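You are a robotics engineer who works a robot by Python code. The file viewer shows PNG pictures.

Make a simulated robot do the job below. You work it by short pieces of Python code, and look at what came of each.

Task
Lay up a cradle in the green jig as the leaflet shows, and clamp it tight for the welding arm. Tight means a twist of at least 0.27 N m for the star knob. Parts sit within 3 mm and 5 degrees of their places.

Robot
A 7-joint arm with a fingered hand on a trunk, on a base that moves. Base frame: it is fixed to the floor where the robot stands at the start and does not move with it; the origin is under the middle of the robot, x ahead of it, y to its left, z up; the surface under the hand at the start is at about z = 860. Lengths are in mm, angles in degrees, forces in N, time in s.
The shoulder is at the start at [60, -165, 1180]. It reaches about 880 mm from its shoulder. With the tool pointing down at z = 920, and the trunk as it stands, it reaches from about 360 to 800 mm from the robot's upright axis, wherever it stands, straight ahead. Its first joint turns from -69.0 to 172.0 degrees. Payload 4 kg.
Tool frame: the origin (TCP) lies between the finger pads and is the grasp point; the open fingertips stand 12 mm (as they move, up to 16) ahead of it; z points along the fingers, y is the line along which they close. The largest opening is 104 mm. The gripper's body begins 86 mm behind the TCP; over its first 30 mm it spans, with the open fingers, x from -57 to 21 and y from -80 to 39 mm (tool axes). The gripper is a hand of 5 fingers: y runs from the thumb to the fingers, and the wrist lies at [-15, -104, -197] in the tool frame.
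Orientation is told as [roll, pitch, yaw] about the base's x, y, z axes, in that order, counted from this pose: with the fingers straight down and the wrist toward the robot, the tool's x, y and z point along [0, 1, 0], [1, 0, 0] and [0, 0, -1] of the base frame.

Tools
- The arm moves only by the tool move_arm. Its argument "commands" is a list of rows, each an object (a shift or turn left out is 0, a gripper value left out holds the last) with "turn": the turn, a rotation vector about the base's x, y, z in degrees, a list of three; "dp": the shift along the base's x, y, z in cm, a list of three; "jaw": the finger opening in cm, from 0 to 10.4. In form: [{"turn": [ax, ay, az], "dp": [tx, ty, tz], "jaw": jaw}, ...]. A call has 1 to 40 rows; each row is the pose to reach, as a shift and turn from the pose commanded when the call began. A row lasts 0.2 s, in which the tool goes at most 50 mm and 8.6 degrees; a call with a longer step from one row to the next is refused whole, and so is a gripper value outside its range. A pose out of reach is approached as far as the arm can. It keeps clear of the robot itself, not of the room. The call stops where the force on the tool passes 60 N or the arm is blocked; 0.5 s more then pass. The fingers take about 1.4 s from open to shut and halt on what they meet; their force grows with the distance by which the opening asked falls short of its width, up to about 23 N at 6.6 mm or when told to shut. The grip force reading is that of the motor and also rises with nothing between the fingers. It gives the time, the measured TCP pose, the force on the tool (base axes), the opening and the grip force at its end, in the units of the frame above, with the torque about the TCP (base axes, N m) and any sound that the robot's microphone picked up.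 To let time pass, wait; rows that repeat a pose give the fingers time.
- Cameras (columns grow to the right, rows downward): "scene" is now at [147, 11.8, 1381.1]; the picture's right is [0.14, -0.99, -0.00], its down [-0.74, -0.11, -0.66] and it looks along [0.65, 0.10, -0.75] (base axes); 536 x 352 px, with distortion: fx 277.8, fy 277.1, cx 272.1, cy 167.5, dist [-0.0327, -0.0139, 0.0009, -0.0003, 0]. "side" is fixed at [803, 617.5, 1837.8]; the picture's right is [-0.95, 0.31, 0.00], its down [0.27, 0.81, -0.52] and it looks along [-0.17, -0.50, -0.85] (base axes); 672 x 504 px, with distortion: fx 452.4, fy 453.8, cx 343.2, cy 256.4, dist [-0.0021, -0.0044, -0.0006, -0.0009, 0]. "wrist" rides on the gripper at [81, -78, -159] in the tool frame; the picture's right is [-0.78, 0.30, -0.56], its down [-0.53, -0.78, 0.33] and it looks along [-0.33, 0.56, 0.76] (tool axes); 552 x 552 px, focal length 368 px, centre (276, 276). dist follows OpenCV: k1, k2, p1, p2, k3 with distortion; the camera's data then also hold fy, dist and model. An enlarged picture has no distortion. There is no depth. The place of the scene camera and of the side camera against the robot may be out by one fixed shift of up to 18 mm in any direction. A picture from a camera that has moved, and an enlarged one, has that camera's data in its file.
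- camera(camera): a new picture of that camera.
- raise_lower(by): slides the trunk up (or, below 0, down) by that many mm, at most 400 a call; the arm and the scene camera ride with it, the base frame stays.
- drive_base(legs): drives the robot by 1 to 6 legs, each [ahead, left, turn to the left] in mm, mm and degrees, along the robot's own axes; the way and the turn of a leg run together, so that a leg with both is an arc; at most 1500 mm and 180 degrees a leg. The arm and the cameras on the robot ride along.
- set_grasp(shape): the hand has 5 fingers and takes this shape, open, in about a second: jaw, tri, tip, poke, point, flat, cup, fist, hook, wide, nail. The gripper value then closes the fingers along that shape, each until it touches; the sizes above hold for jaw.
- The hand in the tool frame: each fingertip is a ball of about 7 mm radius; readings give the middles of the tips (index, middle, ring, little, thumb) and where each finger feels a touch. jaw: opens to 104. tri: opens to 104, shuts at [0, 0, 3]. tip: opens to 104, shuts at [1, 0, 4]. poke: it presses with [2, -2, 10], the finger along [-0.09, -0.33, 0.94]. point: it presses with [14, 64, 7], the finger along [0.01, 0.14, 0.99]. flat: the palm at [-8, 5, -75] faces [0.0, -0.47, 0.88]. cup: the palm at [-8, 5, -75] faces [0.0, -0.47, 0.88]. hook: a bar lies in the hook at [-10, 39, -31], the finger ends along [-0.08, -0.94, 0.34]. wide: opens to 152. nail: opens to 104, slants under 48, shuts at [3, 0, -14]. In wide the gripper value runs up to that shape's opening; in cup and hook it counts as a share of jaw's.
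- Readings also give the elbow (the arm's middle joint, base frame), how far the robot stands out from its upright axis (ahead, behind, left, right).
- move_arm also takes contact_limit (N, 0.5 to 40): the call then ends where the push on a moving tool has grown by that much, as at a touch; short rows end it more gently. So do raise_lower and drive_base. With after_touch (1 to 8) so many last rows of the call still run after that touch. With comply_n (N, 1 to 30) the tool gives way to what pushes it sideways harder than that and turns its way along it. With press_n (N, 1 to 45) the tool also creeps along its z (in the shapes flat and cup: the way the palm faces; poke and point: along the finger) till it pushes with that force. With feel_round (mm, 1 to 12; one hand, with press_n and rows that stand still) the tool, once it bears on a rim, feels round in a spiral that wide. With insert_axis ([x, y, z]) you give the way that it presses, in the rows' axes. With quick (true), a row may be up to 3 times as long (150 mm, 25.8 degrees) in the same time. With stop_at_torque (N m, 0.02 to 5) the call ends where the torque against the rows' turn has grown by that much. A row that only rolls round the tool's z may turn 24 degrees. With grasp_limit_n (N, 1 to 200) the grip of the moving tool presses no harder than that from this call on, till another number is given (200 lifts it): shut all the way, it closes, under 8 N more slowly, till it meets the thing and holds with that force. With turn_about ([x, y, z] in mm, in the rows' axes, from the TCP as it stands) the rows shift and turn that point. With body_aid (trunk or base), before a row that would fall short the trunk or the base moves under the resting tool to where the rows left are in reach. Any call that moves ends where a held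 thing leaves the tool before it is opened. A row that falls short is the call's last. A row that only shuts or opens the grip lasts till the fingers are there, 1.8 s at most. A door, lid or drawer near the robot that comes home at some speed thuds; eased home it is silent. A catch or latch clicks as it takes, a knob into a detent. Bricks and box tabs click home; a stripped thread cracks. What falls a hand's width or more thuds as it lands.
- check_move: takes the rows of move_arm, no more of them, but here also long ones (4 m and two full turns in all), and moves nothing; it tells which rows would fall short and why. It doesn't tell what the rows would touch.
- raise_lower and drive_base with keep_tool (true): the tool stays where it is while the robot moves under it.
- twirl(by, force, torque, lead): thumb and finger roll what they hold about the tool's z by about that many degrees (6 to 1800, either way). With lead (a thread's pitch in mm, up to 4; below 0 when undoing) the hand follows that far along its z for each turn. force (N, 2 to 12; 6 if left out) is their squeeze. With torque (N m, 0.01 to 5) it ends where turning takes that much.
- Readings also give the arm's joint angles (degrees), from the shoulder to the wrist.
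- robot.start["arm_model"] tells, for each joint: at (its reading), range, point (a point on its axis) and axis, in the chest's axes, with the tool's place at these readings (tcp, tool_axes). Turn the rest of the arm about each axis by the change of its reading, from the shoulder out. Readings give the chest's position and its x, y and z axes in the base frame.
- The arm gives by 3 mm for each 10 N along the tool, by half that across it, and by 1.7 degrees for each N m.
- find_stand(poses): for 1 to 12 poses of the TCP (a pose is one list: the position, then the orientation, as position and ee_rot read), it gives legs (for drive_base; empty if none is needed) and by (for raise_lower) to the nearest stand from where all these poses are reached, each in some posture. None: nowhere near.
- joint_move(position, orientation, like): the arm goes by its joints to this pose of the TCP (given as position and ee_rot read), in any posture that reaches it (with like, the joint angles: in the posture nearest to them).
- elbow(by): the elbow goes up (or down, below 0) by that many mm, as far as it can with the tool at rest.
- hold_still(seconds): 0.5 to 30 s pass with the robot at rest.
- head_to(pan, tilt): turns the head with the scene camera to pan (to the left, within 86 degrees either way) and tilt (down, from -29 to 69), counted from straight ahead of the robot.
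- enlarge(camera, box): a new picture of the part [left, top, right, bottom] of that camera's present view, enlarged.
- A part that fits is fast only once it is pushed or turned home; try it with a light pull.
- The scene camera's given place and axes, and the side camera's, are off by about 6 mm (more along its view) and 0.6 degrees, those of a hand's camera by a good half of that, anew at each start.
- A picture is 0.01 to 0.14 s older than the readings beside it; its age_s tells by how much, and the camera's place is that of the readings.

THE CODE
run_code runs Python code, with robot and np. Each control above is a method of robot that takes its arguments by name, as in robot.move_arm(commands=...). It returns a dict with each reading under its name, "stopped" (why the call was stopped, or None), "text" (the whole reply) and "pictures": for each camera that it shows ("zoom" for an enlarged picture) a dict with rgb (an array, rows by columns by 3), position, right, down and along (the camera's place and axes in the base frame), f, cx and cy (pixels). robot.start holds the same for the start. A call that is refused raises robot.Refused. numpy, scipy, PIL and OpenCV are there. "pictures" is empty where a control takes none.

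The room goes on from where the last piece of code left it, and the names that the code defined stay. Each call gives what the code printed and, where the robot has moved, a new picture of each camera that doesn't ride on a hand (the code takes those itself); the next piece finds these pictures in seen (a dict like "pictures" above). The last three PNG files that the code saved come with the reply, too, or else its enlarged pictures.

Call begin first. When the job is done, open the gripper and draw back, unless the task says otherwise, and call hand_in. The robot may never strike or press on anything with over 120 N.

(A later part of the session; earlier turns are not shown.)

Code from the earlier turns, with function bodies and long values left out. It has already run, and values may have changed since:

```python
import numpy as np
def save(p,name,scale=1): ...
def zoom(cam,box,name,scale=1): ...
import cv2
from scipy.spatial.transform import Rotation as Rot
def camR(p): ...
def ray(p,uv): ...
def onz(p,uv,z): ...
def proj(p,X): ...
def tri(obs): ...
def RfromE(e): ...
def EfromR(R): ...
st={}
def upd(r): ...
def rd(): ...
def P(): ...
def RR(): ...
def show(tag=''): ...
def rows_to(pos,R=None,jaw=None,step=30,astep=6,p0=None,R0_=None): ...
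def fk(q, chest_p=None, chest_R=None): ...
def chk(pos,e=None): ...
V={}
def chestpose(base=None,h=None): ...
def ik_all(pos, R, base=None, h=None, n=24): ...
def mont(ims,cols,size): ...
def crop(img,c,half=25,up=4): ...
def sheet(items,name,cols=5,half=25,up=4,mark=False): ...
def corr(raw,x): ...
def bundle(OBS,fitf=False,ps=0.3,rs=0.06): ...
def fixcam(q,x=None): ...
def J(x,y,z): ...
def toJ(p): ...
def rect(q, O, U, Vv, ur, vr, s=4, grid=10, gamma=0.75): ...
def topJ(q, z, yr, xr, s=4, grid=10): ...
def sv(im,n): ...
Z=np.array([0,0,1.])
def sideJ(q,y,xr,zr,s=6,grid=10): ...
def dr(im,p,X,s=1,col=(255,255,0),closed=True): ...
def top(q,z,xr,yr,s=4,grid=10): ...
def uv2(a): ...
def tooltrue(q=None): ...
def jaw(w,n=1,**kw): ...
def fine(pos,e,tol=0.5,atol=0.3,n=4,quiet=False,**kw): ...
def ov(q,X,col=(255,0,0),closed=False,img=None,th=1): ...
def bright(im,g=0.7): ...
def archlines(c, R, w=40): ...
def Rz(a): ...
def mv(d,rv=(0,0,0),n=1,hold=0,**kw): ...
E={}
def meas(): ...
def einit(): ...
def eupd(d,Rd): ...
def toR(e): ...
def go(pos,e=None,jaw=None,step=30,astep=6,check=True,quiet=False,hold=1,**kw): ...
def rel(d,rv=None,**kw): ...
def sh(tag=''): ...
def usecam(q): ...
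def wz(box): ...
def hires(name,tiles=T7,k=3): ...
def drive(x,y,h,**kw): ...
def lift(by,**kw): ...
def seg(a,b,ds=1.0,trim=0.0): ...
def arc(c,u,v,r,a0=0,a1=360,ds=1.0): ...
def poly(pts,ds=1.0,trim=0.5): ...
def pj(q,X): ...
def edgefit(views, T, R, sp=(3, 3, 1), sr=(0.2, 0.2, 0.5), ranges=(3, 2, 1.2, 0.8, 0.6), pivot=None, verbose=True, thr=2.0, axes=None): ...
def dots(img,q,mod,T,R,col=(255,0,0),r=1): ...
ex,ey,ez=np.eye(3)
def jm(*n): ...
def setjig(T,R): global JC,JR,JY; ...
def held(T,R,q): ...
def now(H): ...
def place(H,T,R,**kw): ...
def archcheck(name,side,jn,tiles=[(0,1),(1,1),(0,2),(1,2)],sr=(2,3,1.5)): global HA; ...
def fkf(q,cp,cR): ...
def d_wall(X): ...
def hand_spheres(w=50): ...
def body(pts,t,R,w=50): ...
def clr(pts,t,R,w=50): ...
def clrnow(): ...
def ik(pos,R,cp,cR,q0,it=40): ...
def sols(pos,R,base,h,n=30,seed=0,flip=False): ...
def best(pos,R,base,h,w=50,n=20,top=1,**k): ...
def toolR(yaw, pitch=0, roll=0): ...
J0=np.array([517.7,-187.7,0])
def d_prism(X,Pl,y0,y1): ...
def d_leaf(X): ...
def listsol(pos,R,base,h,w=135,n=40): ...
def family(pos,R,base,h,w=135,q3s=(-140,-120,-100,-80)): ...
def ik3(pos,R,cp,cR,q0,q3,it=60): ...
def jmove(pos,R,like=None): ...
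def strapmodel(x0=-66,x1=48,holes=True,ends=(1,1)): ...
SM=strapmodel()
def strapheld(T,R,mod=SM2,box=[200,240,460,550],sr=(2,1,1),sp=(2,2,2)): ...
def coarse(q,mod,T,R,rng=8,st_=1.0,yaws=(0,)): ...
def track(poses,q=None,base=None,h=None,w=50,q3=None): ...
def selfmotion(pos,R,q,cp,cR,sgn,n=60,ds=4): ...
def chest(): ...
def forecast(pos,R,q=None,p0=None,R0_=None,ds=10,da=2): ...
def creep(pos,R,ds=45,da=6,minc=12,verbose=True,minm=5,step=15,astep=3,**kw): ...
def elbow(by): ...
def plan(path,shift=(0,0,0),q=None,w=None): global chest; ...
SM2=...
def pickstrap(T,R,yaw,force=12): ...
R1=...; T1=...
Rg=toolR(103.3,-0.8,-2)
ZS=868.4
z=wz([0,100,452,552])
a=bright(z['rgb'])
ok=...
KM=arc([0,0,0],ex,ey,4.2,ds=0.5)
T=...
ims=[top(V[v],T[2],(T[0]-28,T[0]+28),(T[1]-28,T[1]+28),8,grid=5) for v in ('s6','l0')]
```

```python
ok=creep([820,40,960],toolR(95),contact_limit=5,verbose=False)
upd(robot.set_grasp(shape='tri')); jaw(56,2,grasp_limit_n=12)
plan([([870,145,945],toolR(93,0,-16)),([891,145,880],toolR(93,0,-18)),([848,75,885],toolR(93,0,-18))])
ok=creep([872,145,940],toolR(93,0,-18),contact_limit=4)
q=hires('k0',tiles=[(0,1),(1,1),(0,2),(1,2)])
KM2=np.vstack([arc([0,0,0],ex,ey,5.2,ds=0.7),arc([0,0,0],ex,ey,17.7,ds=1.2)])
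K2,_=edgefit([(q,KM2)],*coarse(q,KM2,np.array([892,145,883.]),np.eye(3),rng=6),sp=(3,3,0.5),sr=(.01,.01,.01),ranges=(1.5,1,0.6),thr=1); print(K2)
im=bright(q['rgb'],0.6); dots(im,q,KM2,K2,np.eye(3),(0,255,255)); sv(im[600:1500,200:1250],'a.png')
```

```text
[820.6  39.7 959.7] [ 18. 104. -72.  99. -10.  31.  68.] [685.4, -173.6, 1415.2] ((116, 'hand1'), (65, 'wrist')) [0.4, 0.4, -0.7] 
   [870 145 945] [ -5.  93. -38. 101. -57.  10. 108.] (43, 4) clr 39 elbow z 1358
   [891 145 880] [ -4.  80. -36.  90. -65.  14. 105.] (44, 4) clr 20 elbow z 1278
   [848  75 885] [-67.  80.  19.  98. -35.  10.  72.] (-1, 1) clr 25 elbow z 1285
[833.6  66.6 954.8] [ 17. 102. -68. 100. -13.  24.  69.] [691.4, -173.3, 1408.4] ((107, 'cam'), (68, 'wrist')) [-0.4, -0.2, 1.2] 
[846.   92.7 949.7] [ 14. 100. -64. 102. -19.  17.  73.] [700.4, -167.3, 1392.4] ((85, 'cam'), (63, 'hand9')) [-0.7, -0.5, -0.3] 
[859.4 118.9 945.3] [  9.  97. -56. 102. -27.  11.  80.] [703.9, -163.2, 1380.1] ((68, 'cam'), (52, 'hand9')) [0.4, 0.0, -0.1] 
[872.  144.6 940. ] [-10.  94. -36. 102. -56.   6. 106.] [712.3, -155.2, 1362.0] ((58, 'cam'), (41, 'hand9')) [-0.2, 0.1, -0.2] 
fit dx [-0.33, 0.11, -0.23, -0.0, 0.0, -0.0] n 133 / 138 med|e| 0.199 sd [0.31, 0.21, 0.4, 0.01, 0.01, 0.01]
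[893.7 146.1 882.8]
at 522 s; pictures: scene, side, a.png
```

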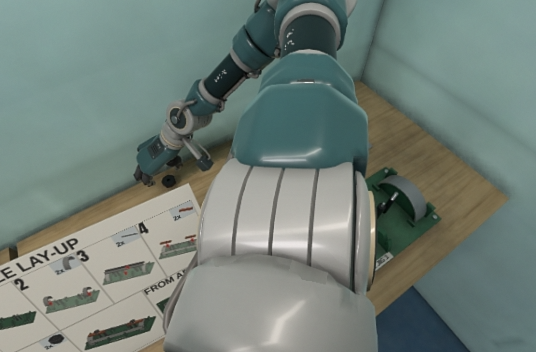

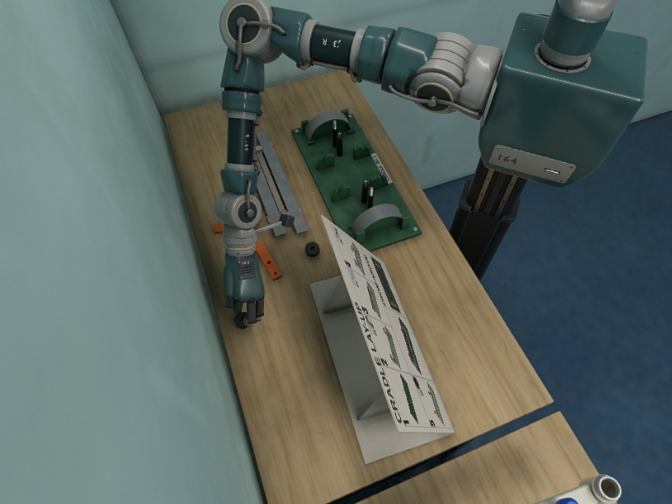

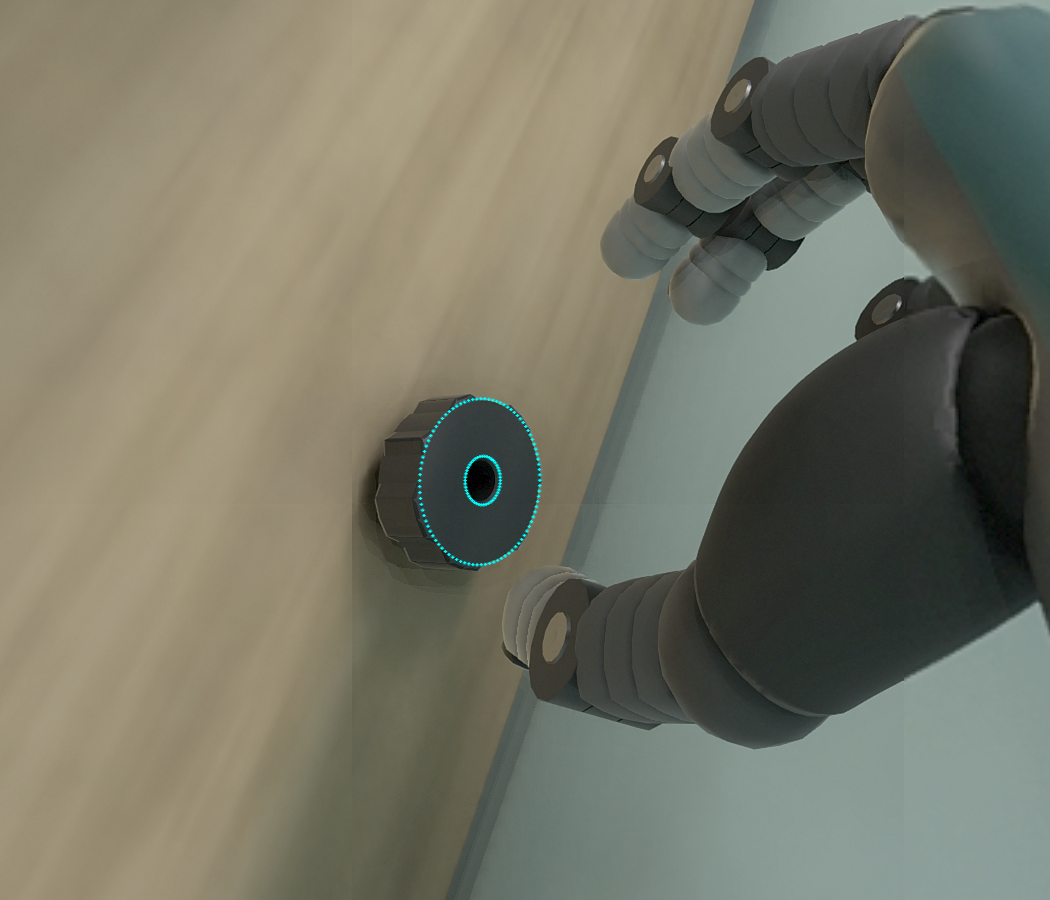

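```python
cp,cR=chest(); el0=fkf(st['joint angles'],cp,cR)[0][3]
sm=selfmotion(E['p'],E['R'],st['joint angles'],cp,cR,-1,n=50)
for q_,el in sm[::5]: print('  ',np.round(q_),np.round(el-el0,1))
```

```text
[ -8.  93. -37. 102. -58.   7. 108.] [-0.7 -1.1 -4.2]
   [  6.  93. -50. 102. -63.   8. 112.] [-3.1 -4.3 -8.3]
   [ 20.  92. -63. 102. -66.   9. 114.] [ -4.8  -6.4 -11.2]
   [ 35.  92. -77. 102. -68.   9. 116.] [ -6.1  -8.1 -13.5]
   [ 49.  92. -91. 102. -70.  10. 117.] [ -7.3  -9.5 -15.5]
   [  63.   92. -105.  102.  -71.   10.  118.] [ -8.5 -11.  -17.6]
   [  77.   92. -119.  102.  -72.   11.  119.] [ -9.9 -12.6 -20. ]
   [  92.   93. -132.  102.  -74.   11.  120.] [-11.8 -14.6 -23.3]
   [ 106.   94. -146.  102.  -77.   13.  122.] [-14.8 -17.7 -28.4]
   [ 121.   96. -158.  102.  -81.   15.  124.] [-21.2 -23.8 -39.6]
at 522 s; pictures: none, as the robot has not moved
```

```python
elbow(-16)
Rg=toolR(93,0,-18)
g=np.array([K2[0],K2[1],876.5])-Rg@np.array([0,1.0,3.3]); print(g)
plan([(g+[-6,0,25],Rg),(g,Rg),(g+[0,0,6],Rg),([848,75,g[2]+6],Rg)])
ok=creep(g+[-6,0,25],Rg,ds=22,contact_limit=4) and creep(g,Rg,ds=14,step=7,contact_limit=4); assert ok
jaw(42,1); jaw(24,3,grasp_limit_n=12); sh()
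rel([0,0,6],step=3,hold=3); upd(robot.hold_still(seconds=1.5)); sh()
z=wz([150,200,450,500]); sv(bright(z['rgb'],0.6),'a.png')
```

```text
elbow [711.9, -157.2, 1358.1] [ -9.  90. -35. 100. -64.   7. 111.] [872.6 144.8 939.9] None
[892.7 145.1 879.6]
   [887. 145. 905.] [ -7.  81. -34.  92. -68.  13. 108.] (46, 4) clr 24 elbow z 1303
   [893. 145. 880.] [ -6.  75. -33.  86. -68.  16. 103.] (54, 4) clr 18 elbow z 1273
   [893. 145. 886.] [ -6.  76. -33.  87. -68.  15. 104.] (57, 4) clr 18 elbow z 1279
   [848.  75. 886.] [-52.  77.   6.  95. -45.  11.  78.] (14, 1) clr 24 elbow z 1285
[879.9 144.8 922.5] [ -8.  85. -35.  96. -66.  10. 110.] [706.6, -159.0, 1332.1] ((71, 'cam'), (33, 'hand9')) [-0.4, -1.1, 0.4] 
[886.4 145.2 904.2] [ -6.  81. -35.  92. -67.  12. 107.] [699.7, -158.7, 1305.4] ((83, 'cam'), (27, 'hand9')) [0.1, 0.4, -0.8] 
[889.3 145.1 891.5] [ -6.  79. -34.  90. -67.  13. 105.] [700.2, -158.5, 1293.9] ((91, 'cam'), (24, 'hand9')) [-0.4, -0.1, -0.3] 
[892.6 145.  879.4] [ -5.  76. -34.  87. -66.  14. 103.] [694.3, -155.5, 1277.9] ((100, 'cam'), (20, 'hand9')) [-0.1, -0.3, 0.1] 
 est [892.6 145.  879.4] [-18.  -0.  93.] F [0.6, -0.6, 0.6] T [0.02, 0.02, 0.02] open 30.7 ff 10.3 stop None {'mean force': [-0.05, 0.21, 0.38], 'touch': [[7.7, 18.0, 4.3], [-7.2, 18.0, 3.4], None, None, [1.1, -17.8, 3.1]]}
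 est [892.7 145.1 885.5] [-18.  -0.  93.] F [-0.4, 0.9, -0.7] T [0.03, 0.0, 0.05] open 31.8 ff 11.8 stop None {'mean force': [-0.09, -0.24, -0.5], 'touch': [[8.4, 17.7, 4.0], [-8.1, 18.2, 2.3], None, None, [1.2, -17.8, 1.8]]}
 est [892.7 145.1 885.5] [-18.  -0.  93.] F [0.0, -1.2, 0.4] T [0.01, 0.01, -0.03] open 31.8 ff 11.6 stop None {'mean force': [0.06, -0.03, -0.3], 'touch': [[8.0, 18.5, 3.6], [-8.2, 18.2, 2.6], None, None, [0.7, -18.8, 1.7]]}
at 535 s; pictures: scene, side, a.png
```

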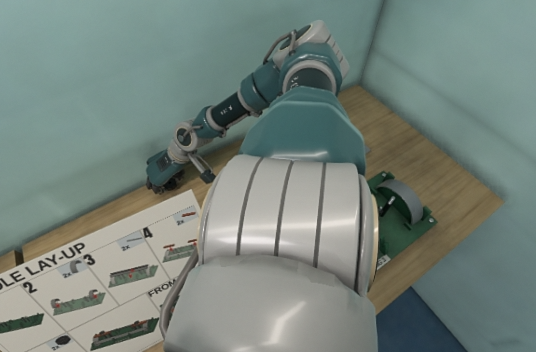

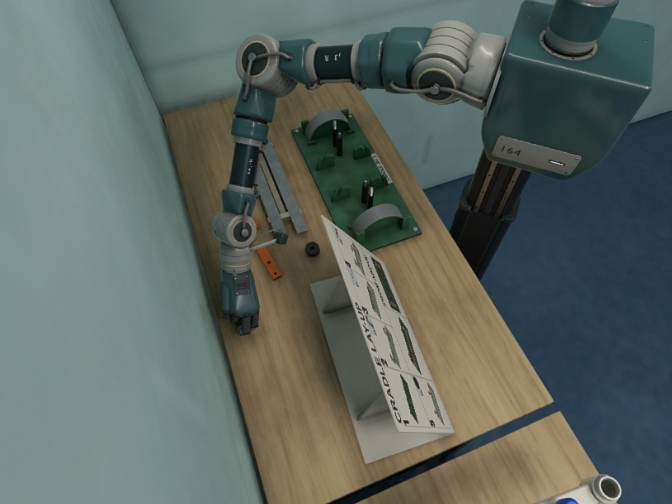

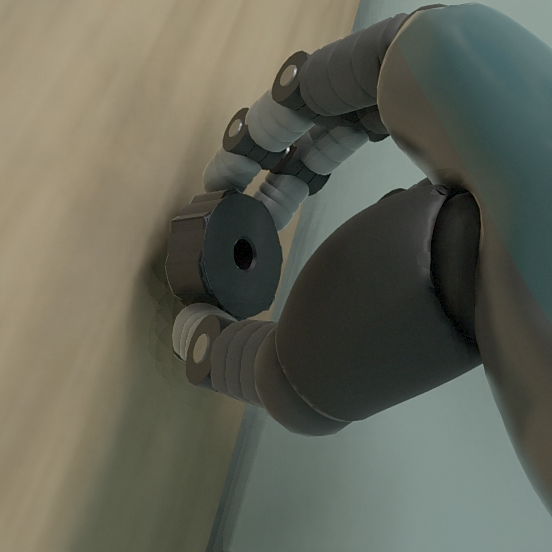

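```python
bx,by,bh=st['robot x, y, heading']; drive(bx-45,by-68,bh); print(clrnow())
z=wz([150,200,450,500])
T0=E['p']+np.array([K2[0],K2[1],K2[2]])-np.array([892.6,145,879.4])
Tk,Rk=edgefit([(z,KM2)],*coarse(z,KM2,T0,np.eye(3),rng=3),sp=(1,1,1),sr=(5,5,.01),ranges=(1.5,1,0.6),thr=1); print(Tk,Rot.from_matrix(Rk).as_euler('xyz',degrees=True))
im=bright(z['rgb'],0.6); dots(im,z,KM2,Tk,Rk,(0,255,255))
rel([0,0,-9],step=1,contact_limit=2)
sv(im,'a.png')
```

```text
drive est [847.   79.1 886.3] [-18.1  -0.   93.1] F [-1.0, 0.1, -0.8] T [-0.03, 0.01, -0.01] open 31.6 ff 12.0 stop None {'touch': [[7.0, 18.0, 4.4], [-8.5, 17.7, 2.7], None, None, [0.6, -17.8, 2.2]]}
base [225.9, 40.8, 50.4]
((107, 'cam'), (72, 'hand9'))
fit dx [-0.06, 0.14, -0.55, -0.15, -0.75, -0.0] n 136 / 138 med|e| 0.09 sd [0.45, 0.33, 0.44, 0.39, 0.39, 0.01]
[850.   81.4 889.1] [-0.1 -0.7  0. ]
 est [846.5  79.  879.2] [-17.9  -0.1  93.1] F [0.4, -0.7, 0.2] T [0.0, -0.03, 0.01] open 31.7 ff 12.4 stop stopped in row 9: the force on the tool changed by as much as was asked; the commanded pose now lies on the row's line, as far along as the tool got {'touch': [[7.2, 18.0, 4.1], [-8.0, 17.9, 3.1], None, None, [0.7, -17.8, 3.5]], 'stopped in row 9': "the force on the tool changed by as much as was asked; the commanded pose now lies on the row's line, as far along as the tool got"}
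at 539 s; pictures: scene, side, a.png
```

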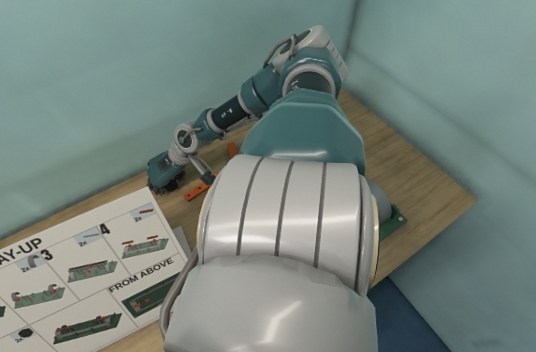

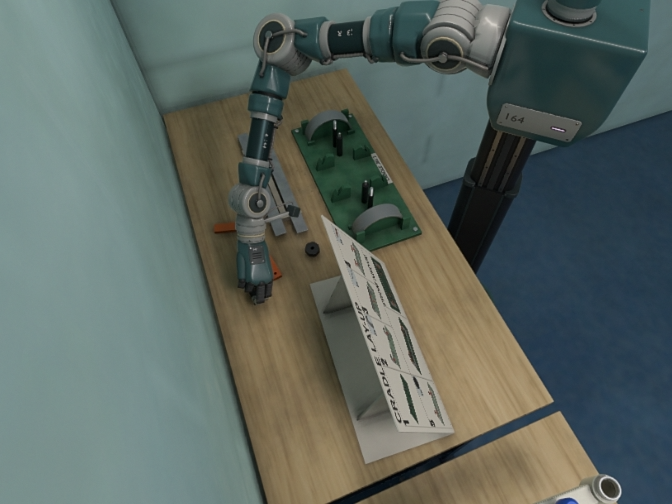

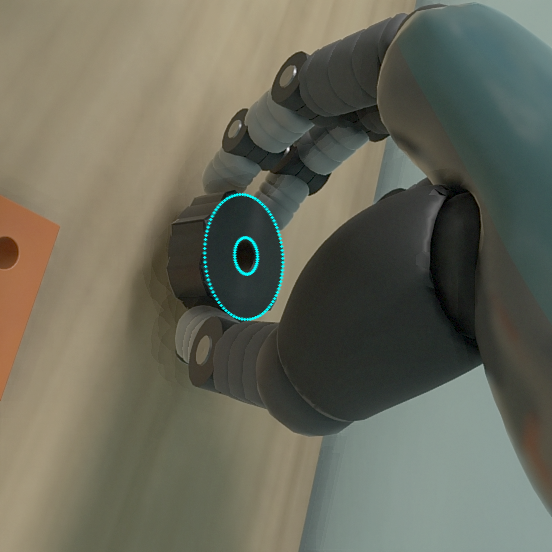

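```python
jaw(38,2); jaw(54,2); rel([-8,0,45],step=10,contact_limit=4)
q=hires('k1',tiles=[(0,1),(1,1)]); K2,_=edgefit([(q,KM2)],*coarse(q,KM2,np.array([849,81,883.]),np.eye(3),rng=6),sp=(3,3,0.5),sr=(.01,.01,.01),ranges=(1.5,1,0.6),thr=1); print(K2)
path=[([845,60,935],toolR(93,0,0)),([858,-124,915],toolR(79)),([858,-124,872],toolR(79)),([825,-135,877],toolR(125)),([825,-135,930],toolR(120))]
plan(path)
jaw(36,2)
ok=creep(*path[0],contact_limit=5,verbose=False) and creep(*path[1],contact_limit=5,verbose=False); assert ok
q=hires('s7',tiles=[(0,1),(1,1),(0,2),(1,2)])
T1,R1=edgefit([(q,SM2)],*coarse(q,SM2,T1,R1,yaws=(-1,0,1)),sp=(3,3,0.7),sr=(.05,.05,2),ranges=(1.5,1,0.6)); print(T1,Rot.from_matrix(R1).as_euler('xyz',degrees=True))
im=bright(q['rgb']); dots(im,q,SM2,T1,R1,(0,255,255)); sv(cv2.resize(im,(828,828),interpolation=cv2.INTER_AREA),'a.png')
```

```text
est [838.3  77.5 924.4] [-18.   -0.1  93.1] F [-0.5, -1.2, -0.3] T [-0.01, 0.01, -0.01] open 53.6 ff 0.2 stop None 
fit dx [0.04, -0.44, -0.08, -0.0, 0.0, 0.0] n 135 / 138 med|e| 0.144 sd [0.3, 0.21, 0.38, 0.01, 0.01, 0.01]
[849.   81.6 882.9]
   [845  60 935] [ -2.  80. -29.  81. -53.  40. 103.] (50, 4) clr 41 elbow z 1303
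   [ 858 -124  915] [-26.  94. -42.  69.  18.  41.  52.] (40, 1) clr 43 elbow z 1309
   [ 858 -124  872] [-21.  84. -38.  62.   1.  41.  60.] (41, 1) clr 47 elbow z 1319
   [ 825 -135  877] [ -3.  77. -42.  50. -35.  71.  44.] (44, 6) clr 20 elbow z 1283
   [ 825 -135  930] [-14.  90. -42.  62. -18.  65.  44.] (45, 6) clr 21 elbow z 1295
[845.2  60.  935. ] [ -2.  81. -29.  82. -52.  39. 103.] [661.2, -219.6, 1307.9] ((121, 'cam'), (43, 'wrist')) [-0.3, -0.2, 0.5] 
[ 858.1 -124.6  915.7] [-24.  95. -46.  71.  20.  41.  50.] [665.6, -218.7, 1381.9] ((269, 'hand3'), (50, 'hand9')) [0.7, -0.5, 0.3] 
fit dx [0.1, 0.41, -0.55, 0.01, 0.0, -0.91] n 163 / 163 med|e| 0.06 sd [0.08, 0.13, 0.32, 0.05, 0.05, 0.11]
[ 849.  -123.7  868.5] [  0.    0.  169.2]
at 559 s; pictures: scene, side, a.png
```

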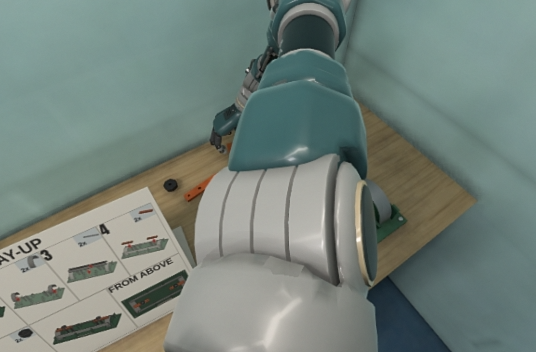

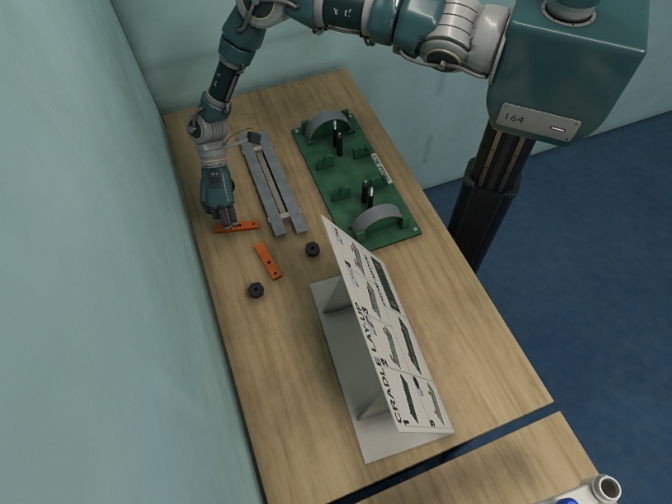

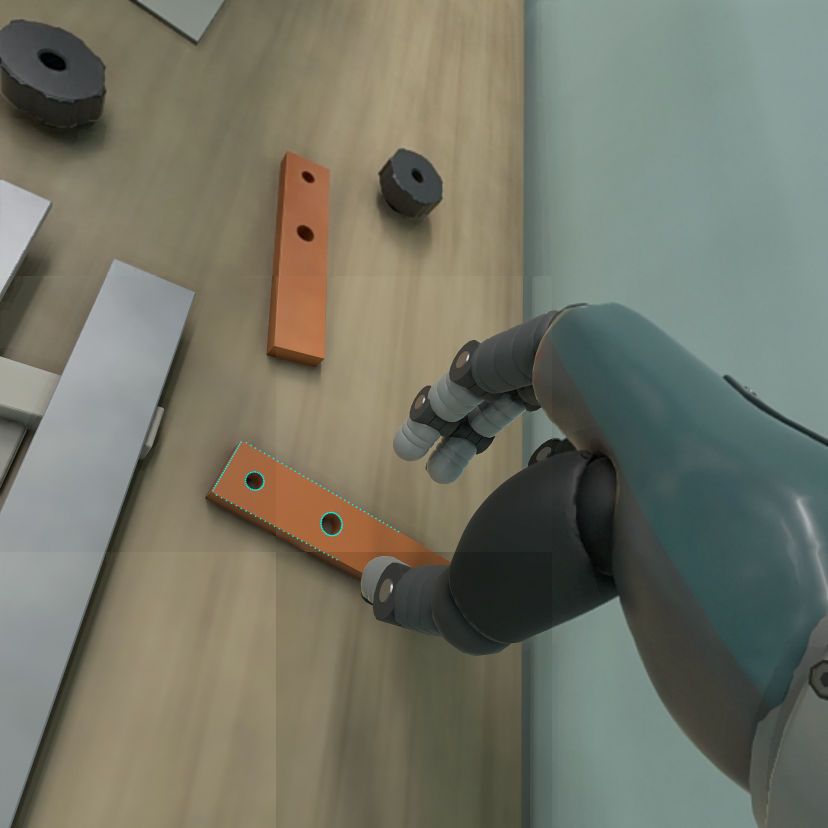

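```python
pickstrap(T1,R1,79.2)
ok=creep([834,-140,877],toolR(120,-0.8),ds=36,step=9,astep=2.5,contact_limit=4,verbose=False); sh()
if ok:
    go([834,-140,868],None,step=1,contact_limit=2.5)
    jaw(36,2); rel([0,0,50],step=10)
    q=hires('s8',tiles=[(0,1),(1,1),(0,2),(1,2)])
    T1,R1=edgefit([(q,SM2)],*coarse(q,SM2,np.array([825,-145,868.8]),Rz(210),yaws=(-1,0,1)),sp=(3,3,0.7),sr=(.05,.05,2),ranges=(1.5,1,0.6)); print(T1,Rot.from_matrix(R1).as_euler('xyz',degrees=True)); S1=(T1,R1)
    im=bright(q['rgb']); dots(im,q,SM2,T1,R1,(0,255,255)); sv(cv2.resize(im,(828,828),interpolation=cv2.INTER_AREA),'a.png')
```

```text
[ 858.2 -125.3  884.8] [-22.  88. -42.  65.  10.  41.  54.] [656.0, -229.8, 1340.2] ((280, 'hand2'), (51, 'hand9')) [0.5, -0.9, -0.6] 
 est [ 859.5 -125.4  874.7] [-0.1 -0.8 79.1] F [0.3, -0.4, 0.0] T [0.03, 0.01, 0.0] open 34.4 ff 0.0 stop None 
 est [ 859.7 -125.2  872.8] [-0.1 -0.9 79.1] F [0.0, 0.1, 0.5] T [-0.04, -0.01, 0.01] open 37.4 ff 0.1 stop stopped in row 4: the force on the tool changed by as much as was asked; the commanded pose now lies on the row's line, as far along as the tool got {'stopped in row 4': "the force on the tool changed by as much as was asked; the commanded pose now lies on the row's line, as far along as the tool got"}
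 est [ 859.2 -125.1  872.6] [-0.1 -0.9 79.1] F [-0.5, 0.0, 1.7] T [-0.05, 0.04, 0.02] open 34.8 ff 0.1 stop None {'mean force': [-0.16, 0.29, 0.62], 'touch': [None, None, None, None, [3.8, -30.2, 11.6]]}
 est [ 859.2 -125.1  872.6] [-0.1 -0.9 79.1] F [-0.3, -1.6, 0.3] T [-0.05, 0.01, -0.02] open 20.6 ff 11.7 stop None {'mean force': [-0.04, -0.73, 1.24], 'touch': [[8.0, 11.2, 4.7], [-9.0, 12.6, 3.6], None, None, [0.5, -12.7, 4.4]]}
[[7.2, 17.3, 3.7], [-9.4, 17.1, 3.2], [-25.0, -6.8, -63.3], [-36.0, -8.0, -69.4], [-0.4, -16.9, 2.8]]
 est [ 859.3 -125.1  877.2] [-0.1 -0.9 79.1] F [0.6, 0.3, -2.5] T [0.0, 0.02, 0.03] open 20.6 ff 12.4 stop None {'mean force': [-0.19, -0.26, -2.06], 'touch': [[8.3, 11.3, 4.3], [-9.0, 11.8, 2.9], None, None, [0.0, -11.8, 3.5]]}
 est [ 859.3 -125.1  877.2] [-0.1 -0.9 79.1] F [0.4, 0.2, -2.7] T [-0.01, 0.0, 0.02] open 20.7 ff 11.7 stop None {'mean force': [-0.18, 0.01, -2.15], 'touch': [[7.6, 12.2, 4.1], [-9.1, 11.8, 3.3], None, None, [-0.7, -12.4, 2.4]]}
[ 834.1 -139.7  877. ] [ -2.  78. -44.  49. -30.  70.  45.] [652.5, -217.8, 1287.1] ((268, 'hand2'), (21, 'wrist')) [1.4, 0.0, -2.7] 
 est [ 834.1 -139.7  877. ] [  0.1  -0.7 120. ] F [1.4, 0.0, -2.7] T [0.0, -0.02, -0.02] open 20.5 ff 11.7 stop None {'touch': [[8.8, 10.9, 2.9], [-8.4, 11.7, 3.2], None, None, [0.4, -11.6, 2.4]]}
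 est [ 834.3 -138.9  873. ] [  0.1  -0.6 120.1] F [-0.1, 0.0, -1.4] T [-0.02, -0.03, -0.01] open 20.5 ff 12.1 stop stopped in row 6: the force on the tool changed by as much as was asked; the commanded pose now lies on the row's line, as far along as the tool got {'touch': [[9.0, 11.7, 2.6], [-8.7, 12.3, 2.0], None, None, [-0.5, -12.0, 2.6]], 'stopped in row 6': "the force on the tool changed by as much as was asked; the commanded pose now lies on the row's line, as far along as the tool got"}
 est [ 834.2 -139.1  922.7] [  0.1  -0.6 120.1] F [0.3, -0.1, -0.6] T [0.01, 0.03, 0.0] open 35.4 ff 0.0 stop None 
fit dx [-0.43, 0.23, 0.22, 0.01, 0.0, -0.32] n 163 / 163 med|e| 0.085 sd [0.08, 0.14, 0.35, 0.05, 0.05, 0.11]
[ 825.5 -144.   869. ] [   0.     0.  -149.3]
at 581 s; pictures: scene, side, a.png
```

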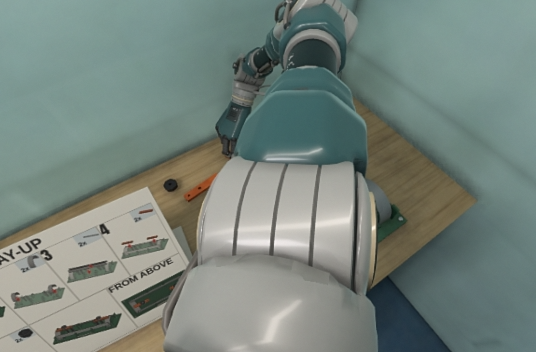

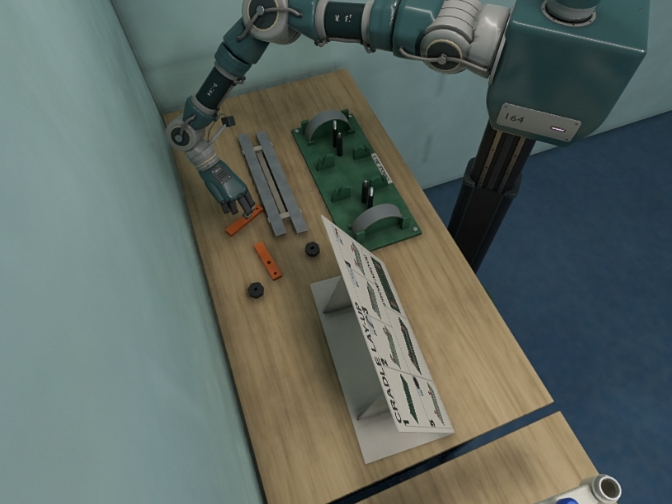

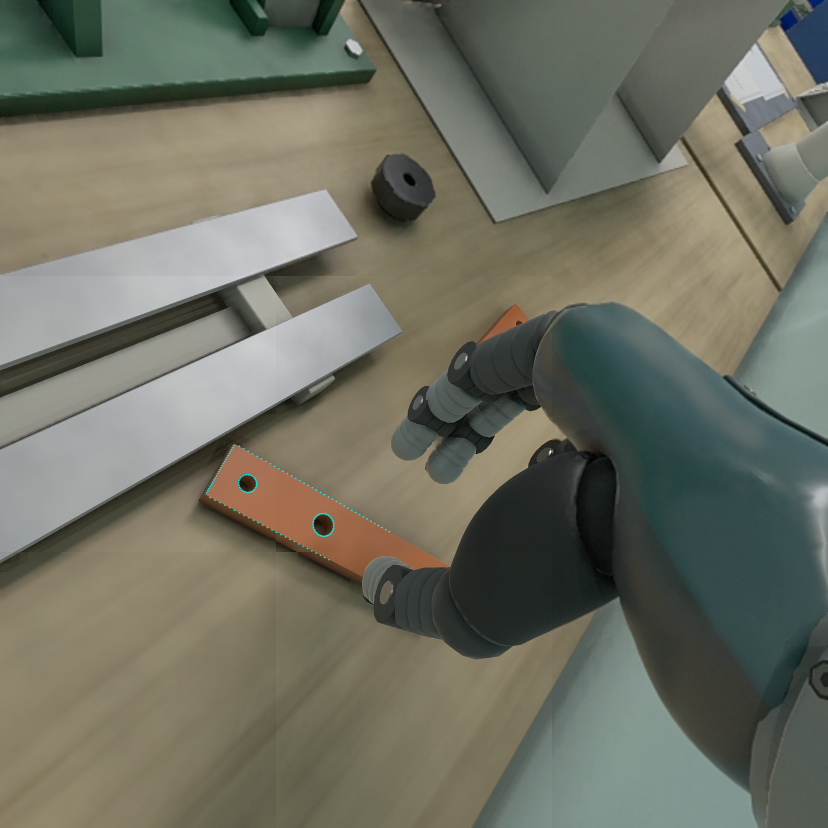

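```python
ok=creep([810,-120,1000],toolR(100),contact_limit=5,verbose=False); assert ok
elbow(-40)
ok=creep([790,-60,1150],toolR(97),contact_limit=5,verbose=False); assert ok
drive(-230,60,50)
bx,by,bh=st['robot x, y, heading']; tp=np.array([bx,by,0])+Rz(bh)@[480,-150,1200]
s=ik3(tp,toolR(bh),*chestpose(),[110,45,-90,115,-100,80,-110],-90); print(tp,np.round(s[0]),E['p'])
jmove(tp,toolR(bh),s[0])
upd(robot.drive_base(legs=[[0,0,3.4-st['robot x, y, heading'][2]]])); einit(); sh(); print(st['robot x, y, heading'])
robot.head_to(pan=-10,tilt=48)
```

```text
[ 809.8 -119.6  999.7] [ -9. 109. -62.  84.  15.  50.  41.] [661.8, -207.4, 1466.4] ((199, 'hand2'), (79, 'wrist')) [-0.3, -0.2, -0.2] 
elbow [620.6, -263.7, 1430.0] [ 37. 106. -90.  85. -13.  50.  61.] [ 808.9 -119.1  999.6] None
[ 790.4  -60.5 1150.4] [ 32. 123. -68. 103. -19.  51.  83.] [569.2, -271.1, 1523.3] ((132, 'hand2'), (100, 'wrist')) [0.1, 0.1, -0.3] 
drive est [ 337.9  -49.5 1151. ] [-0.2 -0.1 96.8] F [0.3, 0.7, -0.1] T [0.03, 0.01, 0.02] open 35.4 ff 0.0 stop None 
base [-227.1, 52.4, 50.2]
[ 195.4  325.2 1200. ] [  94.   62.  -90.  130. -121.   78. -109.] [ 337.9  -49.5 1151. ]
jm est [ 195.4  326.6 1200.4] [-0.1  0.2 50.3] F [0.0, 0.4, -0.4] T [0.02, -0.01, -0.01] open 35.4 ff 0.2 stop None 
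[71.1, 58.0, -63.3, 130.8, -125.3, 90.3, -114.5] [272.7, -40.5, 1321.7]
 est [ 262.5  -65.4 1200.4] [-0.   0.3  3.4] F [-0.5, 0.7, -0.3] T [-0.01, -0.05, 0.02] open 35.4 ff 0.1 stop None 
[-221.9, 53.9, 3.4]
at 609 s; pictures: scene, side
```

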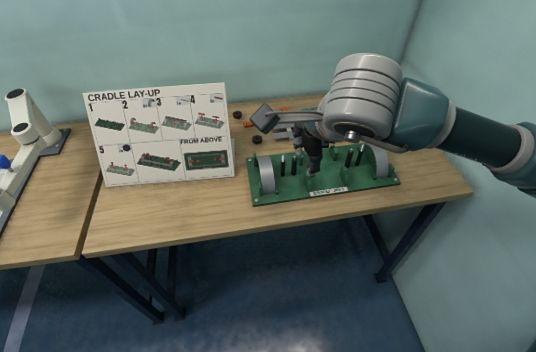

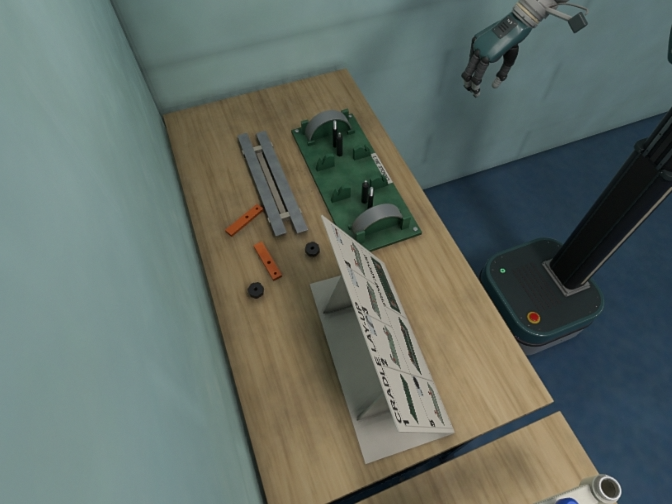

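```python
print(tri([(V['v0'],(145*3,212*3)),(V['v1'],(236*3,249*3)),(V['v4'],(99*3,24*3))]))
def topJ0(q,z,yr,xr,s=4,grid=10): return rect(q,J0+[0,0,z],-Rz(3.4)[:,1],Rz(3.4)[:,0],yr,xr,s,grid)
a=np.hstack([topJ0(V['v0'],880,(-150,-30),(140,270)),topJ0(V['v3'],880,(170,290),(140,270))])
b=np.hstack([topJ0(V['v2'],880,(-150,-30),(140,270)),topJ0(V['v5'],880,(170,290),(140,270))])
sv(np.vstack([a,b]),'a.png')
```

```text
(array([684.2, -48.4, 876.4]), [1.0, 0.7, 0.7])
at 609 s; pictures: a.png
```

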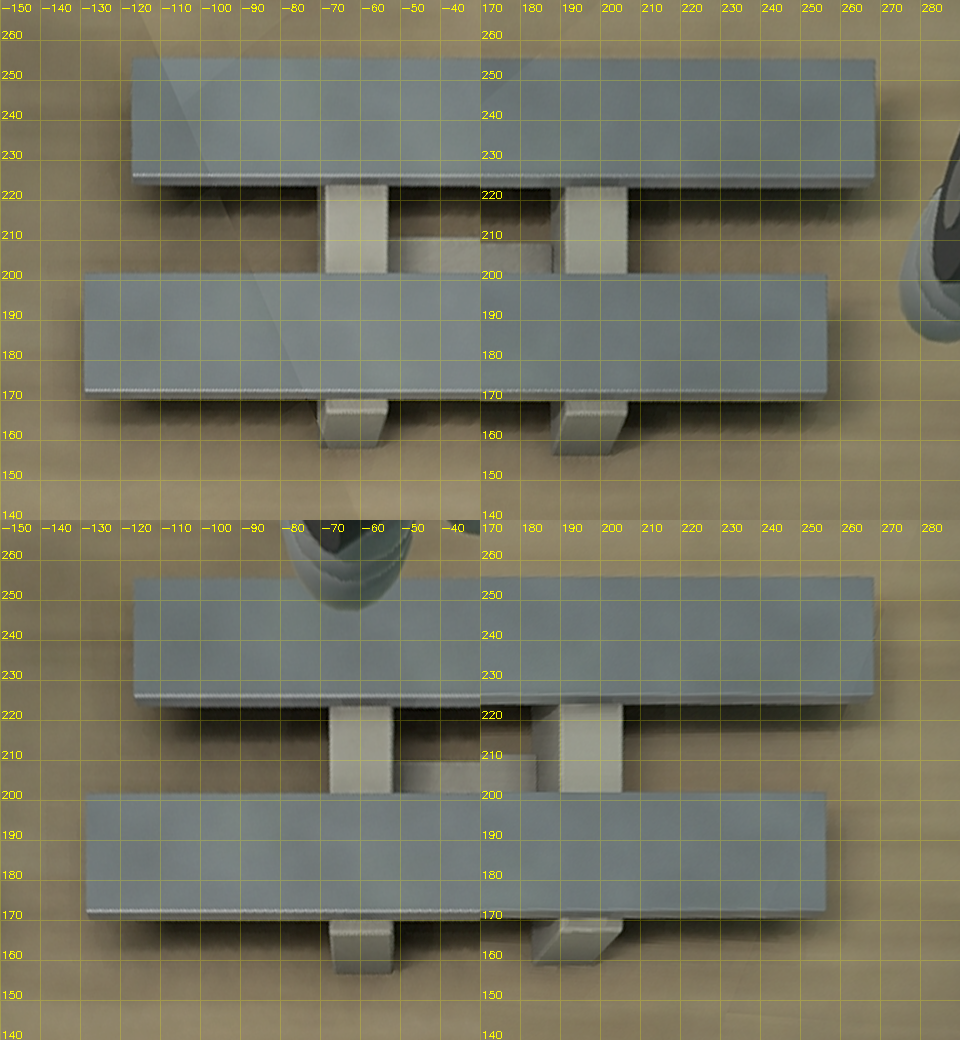

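```python
R34=Rz(3.4)
def fitline(views,a,b,sp,rng=(2,1.2,0.6)):
    T,R=edgefit([(V[v],seg(a,b,1.0)) for v in views],J0,R34,sp=sp,sr=(.001,.001,.001),ranges=rng,thr=1,verbose=False); return np.round((T-J0)@R34,2)
print('near bar far edge',fitline(['v0','v2','v4','v1'],[202,-20,879],[202,120,879],(3,.01,3)))
print('near bar left end',fitline(['v0','v2','v4','v1'],[175,129,879],[200,129,879],(.01,3,3)))
print('near bar right end',fitline(['v3','v5','v2'],[175,-257,879],[200,-257,879],(.01,3,3)))
print('far bar left end',fitline(['v0','v2','v1'],[229,117,879],[254,117,879],(.01,3,3)))
print('far bar right end',fitline(['v3','v5','v2','v4'],[229,-269,879],[254,-269,879],(.01,3,3)))
TH=np.radians(58.7)
def slot(s):
    n=np.array([s*np.sin(TH),0,np.cos(TH)]); d=np.array([s*np.cos(TH),0,-np.sin(TH)]); return n,d
ims=[]
for v,y,s in [('v1',-54,-1),('v1',66,1),('v0',-54,-1),('v0',-54,1)]:
    n,d=slot(s); ims.append(rect(V[v],J0+R34@[0,y,871.7],R34@d,R34@n,(-22,22),(58,84),12,grid=2,gamma=0.55))
sv(mont(ims,2,(528,312)),'a.png')
```

```text
near bar far edge [ 0.6 -0.   0.1]
near bar left end [ 0.   0.1 -1.4]
near bar right end [ 0.  -0.4 -0.8]
far bar left end [ 0.   0.1 -1.3]
far bar right end [ 0.  -0.4 -0.7]
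at 609 s; pictures: a.png
```

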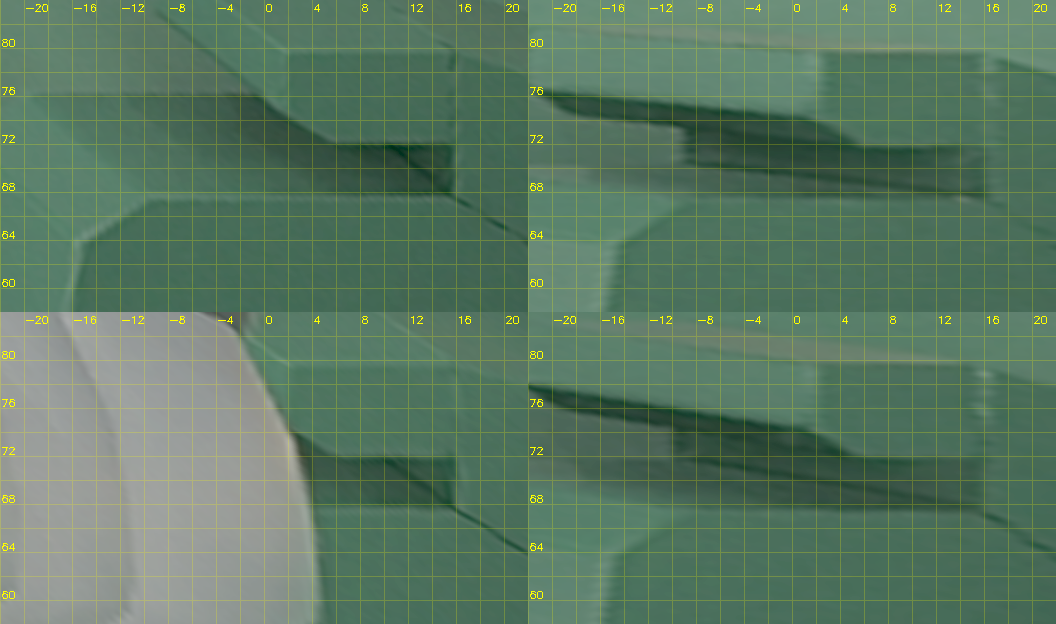

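```python
TH=np.radians(58.5)
def JJ(x,y,z): return J0+R34@np.array([x,y,z],float)
def slotTCP(s,t,r=69.8):
    n,d=slot(s); return J0+R34@(np.array([0,0,871.7])+n*(r+3.2)+d*t)
def planb(path,base,h,q=None):
    global chest
    old=chest; cp,cR=chestpose(base,h); chest=lambda:(cp,cR)
    try:
        q=np.array(st['joint angles'],float) if q is None else q
        for pos,R in path:
            q,mg,cl,low=forecast(pos,R,q); print('  ',np.round(pos),np.round(q),mg,'clr',cl,'elbow',np.round(fkf(q,cp,cR)[0][3]))
    finally: chest=old
    return q
pick=[(JJ(187,-64,960),toolR(3.4)),(JJ(187,-64,880),toolR(3.4)),(JJ(187,-64,990),toolR(3.4))]
for base,h in [((130,-40,3.4),1345),((130,-40,3.4),1400),((190,-40,3.4),1400)]:
    print(base,h); qq=planb(pick+[(JJ(130,0,990),toolR(3.4,58.5)),(slotTCP(1,-25,80),toolR(3.4,58.5)),(slotTCP(1,0),toolR(3.4,58.5))],base,h)
for base,h in [((-280,-40,3.4),1150),((-280,-40,3.4),1050),((-250,-120,3.4),1100),((-300,40,3.4),1100)]:
    print(base,h); qq=planb([(JJ(-150,0,1000),toolR(3.4)),(JJ(-100,0,980),toolR(3.4,-58.5)),(slotTCP(-1,-25,80),toolR(3.4,-58.5)),(slotTCP(-1,0),toolR(3.4,-58.5))],base,h)
```

```text
(130, -40, 3.4) 1345
   [ 708. -240.  960.] [  52.   59.  -73.  101. -142.   53. -125.] (14, 4) clr 136 elbow [ 373. -470. 1231.]
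   [ 708. -240.  880.] [  45.   53.  -75.   92. -150.   45. -122.] (14, 5) clr 148 elbow [ 375. -451. 1196.]
   [ 708. -240.  990.] [  54.   60.  -72.  104. -139.   56. -126.] (15, 5) clr 142 elbow [ 372. -475. 1243.]
   [ 647. -180.  990.] [  67.   32.  -76.   63.  -97.  101. -150.] (14, 6) clr 144 elbow [ 487. -345. 1232.]
   [ 575. -184.  936.] [  58.   40.  -77.   79.  -99.   94. -142.] (15, 6) clr 160 elbow [ 447. -388. 1205.]
   [ 580. -184.  910.] [  57.   38.  -78.   74. -100.   92. -144.] (21, 6) clr 161 elbow [ 449. -377. 1195.]
(130, -40, 3.4) 1400
   [ 708. -240.  960.] [  48.   55.  -75.   95. -148.   47. -122.] (14, 4) clr 137 elbow [ 375. -458. 1264.]
   [ 708. -240.  880.] [  42.   49.  -76.   83. -155.   39. -119.] (9, 5) clr 161 elbow [ 378. -433. 1227.]
   [ 708. -240.  990.] [  50.   57.  -75.   99. -145.   50. -124.] (10, 5) clr 151 elbow [ 374. -465. 1277.]
   [ 647. -180.  990.] [  63.   29.  -78.   56.  -99.   95. -154.] (18, 7) clr 153 elbow [ 486. -328. 1267.]
   [ 575. -184.  936.] [  55.   36.  -80.   71. -101.   89. -146.] (19, 7) clr 160 elbow [ 448. -371. 1240.]
   [ 580. -184.  910.] [  54.   33.  -81.   65. -102.   86. -149.] (23, 7) clr 161 elbow [ 450. -356. 1229.]
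(190, -40, 3.4) 1400
   [ 708. -240.  960.] [  44.   62.  -76.  107. -155.   49. -114.] (9, 5) clr 125 elbow [ 404. -482. 1275.]
   [ 708. -240.  880.] [  37.   55.  -78.   95. -164.   42. -109.] (0, 5) clr 135 elbow [ 408. -459. 1236.]
   [ 708. -240.  990.] [  46.   64.  -76.  110. -152.   52. -115.] (1, 5) clr 126 elbow [ 402. -489. 1289.]
   [ 647. -180.  990.] [  60.   38.  -79.   75.  -98.   94. -143.] (15, 5) clr 128 elbow [ 516. -378. 1263.]
   [ 575. -184.  936.] [  52.   43.  -81.   87. -102.   86. -137.] (22, 6) clr 160 elbow [ 480. -407. 1242.]
   [ 580. -184.  910.] [  50.   41.  -82.   81. -103.   84. -140.] (29, 6) clr 161 elbow [ 482. -395. 1231.]
(-280, -40, 3.4) 1150
   [ 368. -197. 1000.] [  77.   48.  -63.   95. -123.   80. -138.] (15, 4) clr 173 elbow [  40. -427. 1104.]
   [ 418. -194.  980.] [  42.   51.  -54.  105. -214.   44.  -88.] (-50, 5) clr 180 elbow [ -35. -444.  990.]
   [ 460. -191.  936.] [  41.   44.  -54.   91. -223.   37.  -81.] (-59, 5) clr 201 elbow [ -17. -412.  966.]
   [ 456. -191.  910.] [  39.   42.  -53.   89. -229.   37.  -77.] (-65, 5) clr 229 elbow [ -24. -407.  954.]
(-280, -40, 3.4) 1050
   [ 368. -197. 1000.] [  87.   45.  -60.   90. -117.   90. -142.] (15, 4) clr 174 elbow [  57. -411. 1047.]
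   [ 418. -194.  980.] [  54.   54.  -55.  110. -194.   48. -100.] (-30, 5) clr 178 elbow [ -15. -456.  937.]
   [ 460. -191.  936.] [  52.   48.  -55.   99. -202.   41.  -96.] (-38, 5) clr 187 elbow [   0. -430.  913.]
   [ 456. -191.  910.] [  48.   48.  -54.   98. -207.   40.  -93.] (-43, 5) clr 209 elbow [  -8. -429.  900.]
(-250, -120, 3.4) 1100
   [ 368. -197. 1000.] [  83.   40.  -63.   99. -123.   91. -129.] (15, 4) clr 95 elbow [ 104. -467. 1075.]
   [ 418. -194.  980.] [  57.   47.  -69.  114. -205.   61.  -93.] (-41, 5) clr 129 elbow [  44. -503.  973.]
   [ 460. -191.  936.] [  55.   42.  -70.  102. -212.   55.  -87.] (-48, 5) clr 136 elbow [  54. -481.  956.]
   [ 456. -191.  910.] [  52.   42.  -70.  100. -216.   55.  -84.] (-52, 5) clr 155 elbow [  48. -480.  944.]
(-300, 40, 3.4) 1100
   [ 368. -197. 1000.] [  81.   52.  -60.   85. -116.   80. -152.] (15, 4) clr 249 elbow [   6. -364. 1076.]
   [ 418. -194.  980.] [  39.   56.  -40.  101. -201.   31.  -98.] (-37, 5) clr 237 elbow [ -76. -386.  954.]
   [ 460. -191.  936.] [  38.   47.  -38.   88. -210.   24.  -95.] (-46, 5) clr 262 elbow [ -53. -349.  921.]
   [ 456. -191.  910.] [  34.   44.  -34.   87. -216.   21.  -93.] (-52, 5) clr 283 elbow [ -62. -340.  902.]
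at 609 s; pictures: none, as the robot has not moved
```

```python
bx,by,bh=st['robot x, y, heading']; tp=np.array([bx,by,0])+Rz(bh)@[520,-170,1130]
s=ik3(tp,toolR(3.4),*chestpose(),[90,50,-105,110,60,-60,70],-105); print(tp,np.round(s[0]))
go(tp+[0,0,40],toolR(3.4))
jmove(tp,toolR(3.4),s[0])
for base,h in [((130,-40,3.4),1345)]:
    print(base,h); qq=planb(pick+[(JJ(130,0,990),toolR(3.4,58.5)),(slotTCP(1,-25,80),toolR(3.4,58.5)),(slotTCP(1,0),toolR(3.4,58.5))],base,h)
for base,h in [((-250,-40,3.4),1250),((-280,-40,3.4),1150)]:
    print(base,h); qq=planb([(JJ(-150,0,1000),toolR(3.4)),(JJ(-100,0,980),toolR(3.4,-58.5)),(slotTCP(-1,-25,80),toolR(3.4,-58.5)),(slotTCP(-1,0),toolR(3.4,-58.5))],base,h)
```

```text
[ 307.3  -85.  1130. ] [  95.   60. -105.  121.   51.  -64.   72.]
 est [ 307.   -84.6 1169.5] [-0.  -0.1  3.3] F [-0.6, -0.2, -0.2] T [0.01, 0.03, 0.0] open 35.4 ff 0.0 stop None 
jm est [ 308.6  -85.6 1130.8] [0.3 0.1 3.5] F [0.0, -0.5, -0.8] T [0.02, 0.01, -0.01] open 35.4 ff 0.1 stop None 
[82.1, 60.5, -90.0, 121.1, 49.1, -69.5, 68.2] [44.0, -384.8, 1353.4]
(130, -40, 3.4) 1345
   [ 708. -240.  960.] [ 69.  59. -96. 101.  39. -47.  65.] (24, 4) clr 138 elbow [ 394. -471. 1277.]
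   [ 708. -240.  880.] [ 61.  54. -97.  92.  29. -40.  71.] (44, 4) clr 146 elbow [ 403. -452. 1239.]
   [ 708. -240.  990.] [ 72.  61. -95. 104.  42. -50.  63.] (40, 4) clr 139 elbow [ 390. -477. 1289.]
   [ 647. -180.  990.] [ 77.  32. -96.  63.  97. -92.  30.] (23, 6) clr 141 elbow [ 499. -347. 1276.]
   [ 575. -184.  936.] [ 71.  40. -99.  79.  93. -84.  38.] (24, 6) clr 160 elbow [ 470. -388. 1255.]
   [ 580. -184.  910.] [ 69.  38. -99.  74.  93. -82.  36.] (32, 6) clr 161 elbow [ 472. -377. 1242.]
(-250, -40, 3.4) 1250
   [ 368. -197. 1000.] [ 83.  55. -90. 102.  55. -62.  56.] (25, 4) clr 165 elbow [  48. -452. 1224.]
   [ 418. -194.  980.] [ 50.  53. -83. 100. -50. -55. 119.] (34, 4) clr 168 elbow [   5. -450. 1112.]
   [ 460. -191.  936.] [ 50.  46. -83.  85. -56. -52. 127.] (45, 7) clr 192 elbow [  28. -417. 1090.]
   [ 456. -191.  910.] [ 48.  44. -84.  81. -60. -53. 131.] (41, 7) clr 223 elbow [  27. -409. 1078.]
(-280, -40, 3.4) 1150
   [ 368. -197. 1000.] [ 92.  51. -85.  95.  66. -70.  47.] (24, 4) clr 166 elbow [  34. -437. 1160.]
   [ 418. -194.  980.] [ 60.  56. -79. 105. -34. -51. 107.] (35, 4) clr 171 elbow [ -12. -459. 1051.]
   [ 460. -191.  936.] [ 58.  49. -79.  91. -42. -46. 114.] (41, 4) clr 184 elbow [  10. -430. 1028.]
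   [ 456. -191.  910.] [ 56.  48. -80.  89. -46. -47. 117.] (54, 4) clr 210 elbow [   7. -426. 1017.]
at 616 s; pictures: scene, side
```

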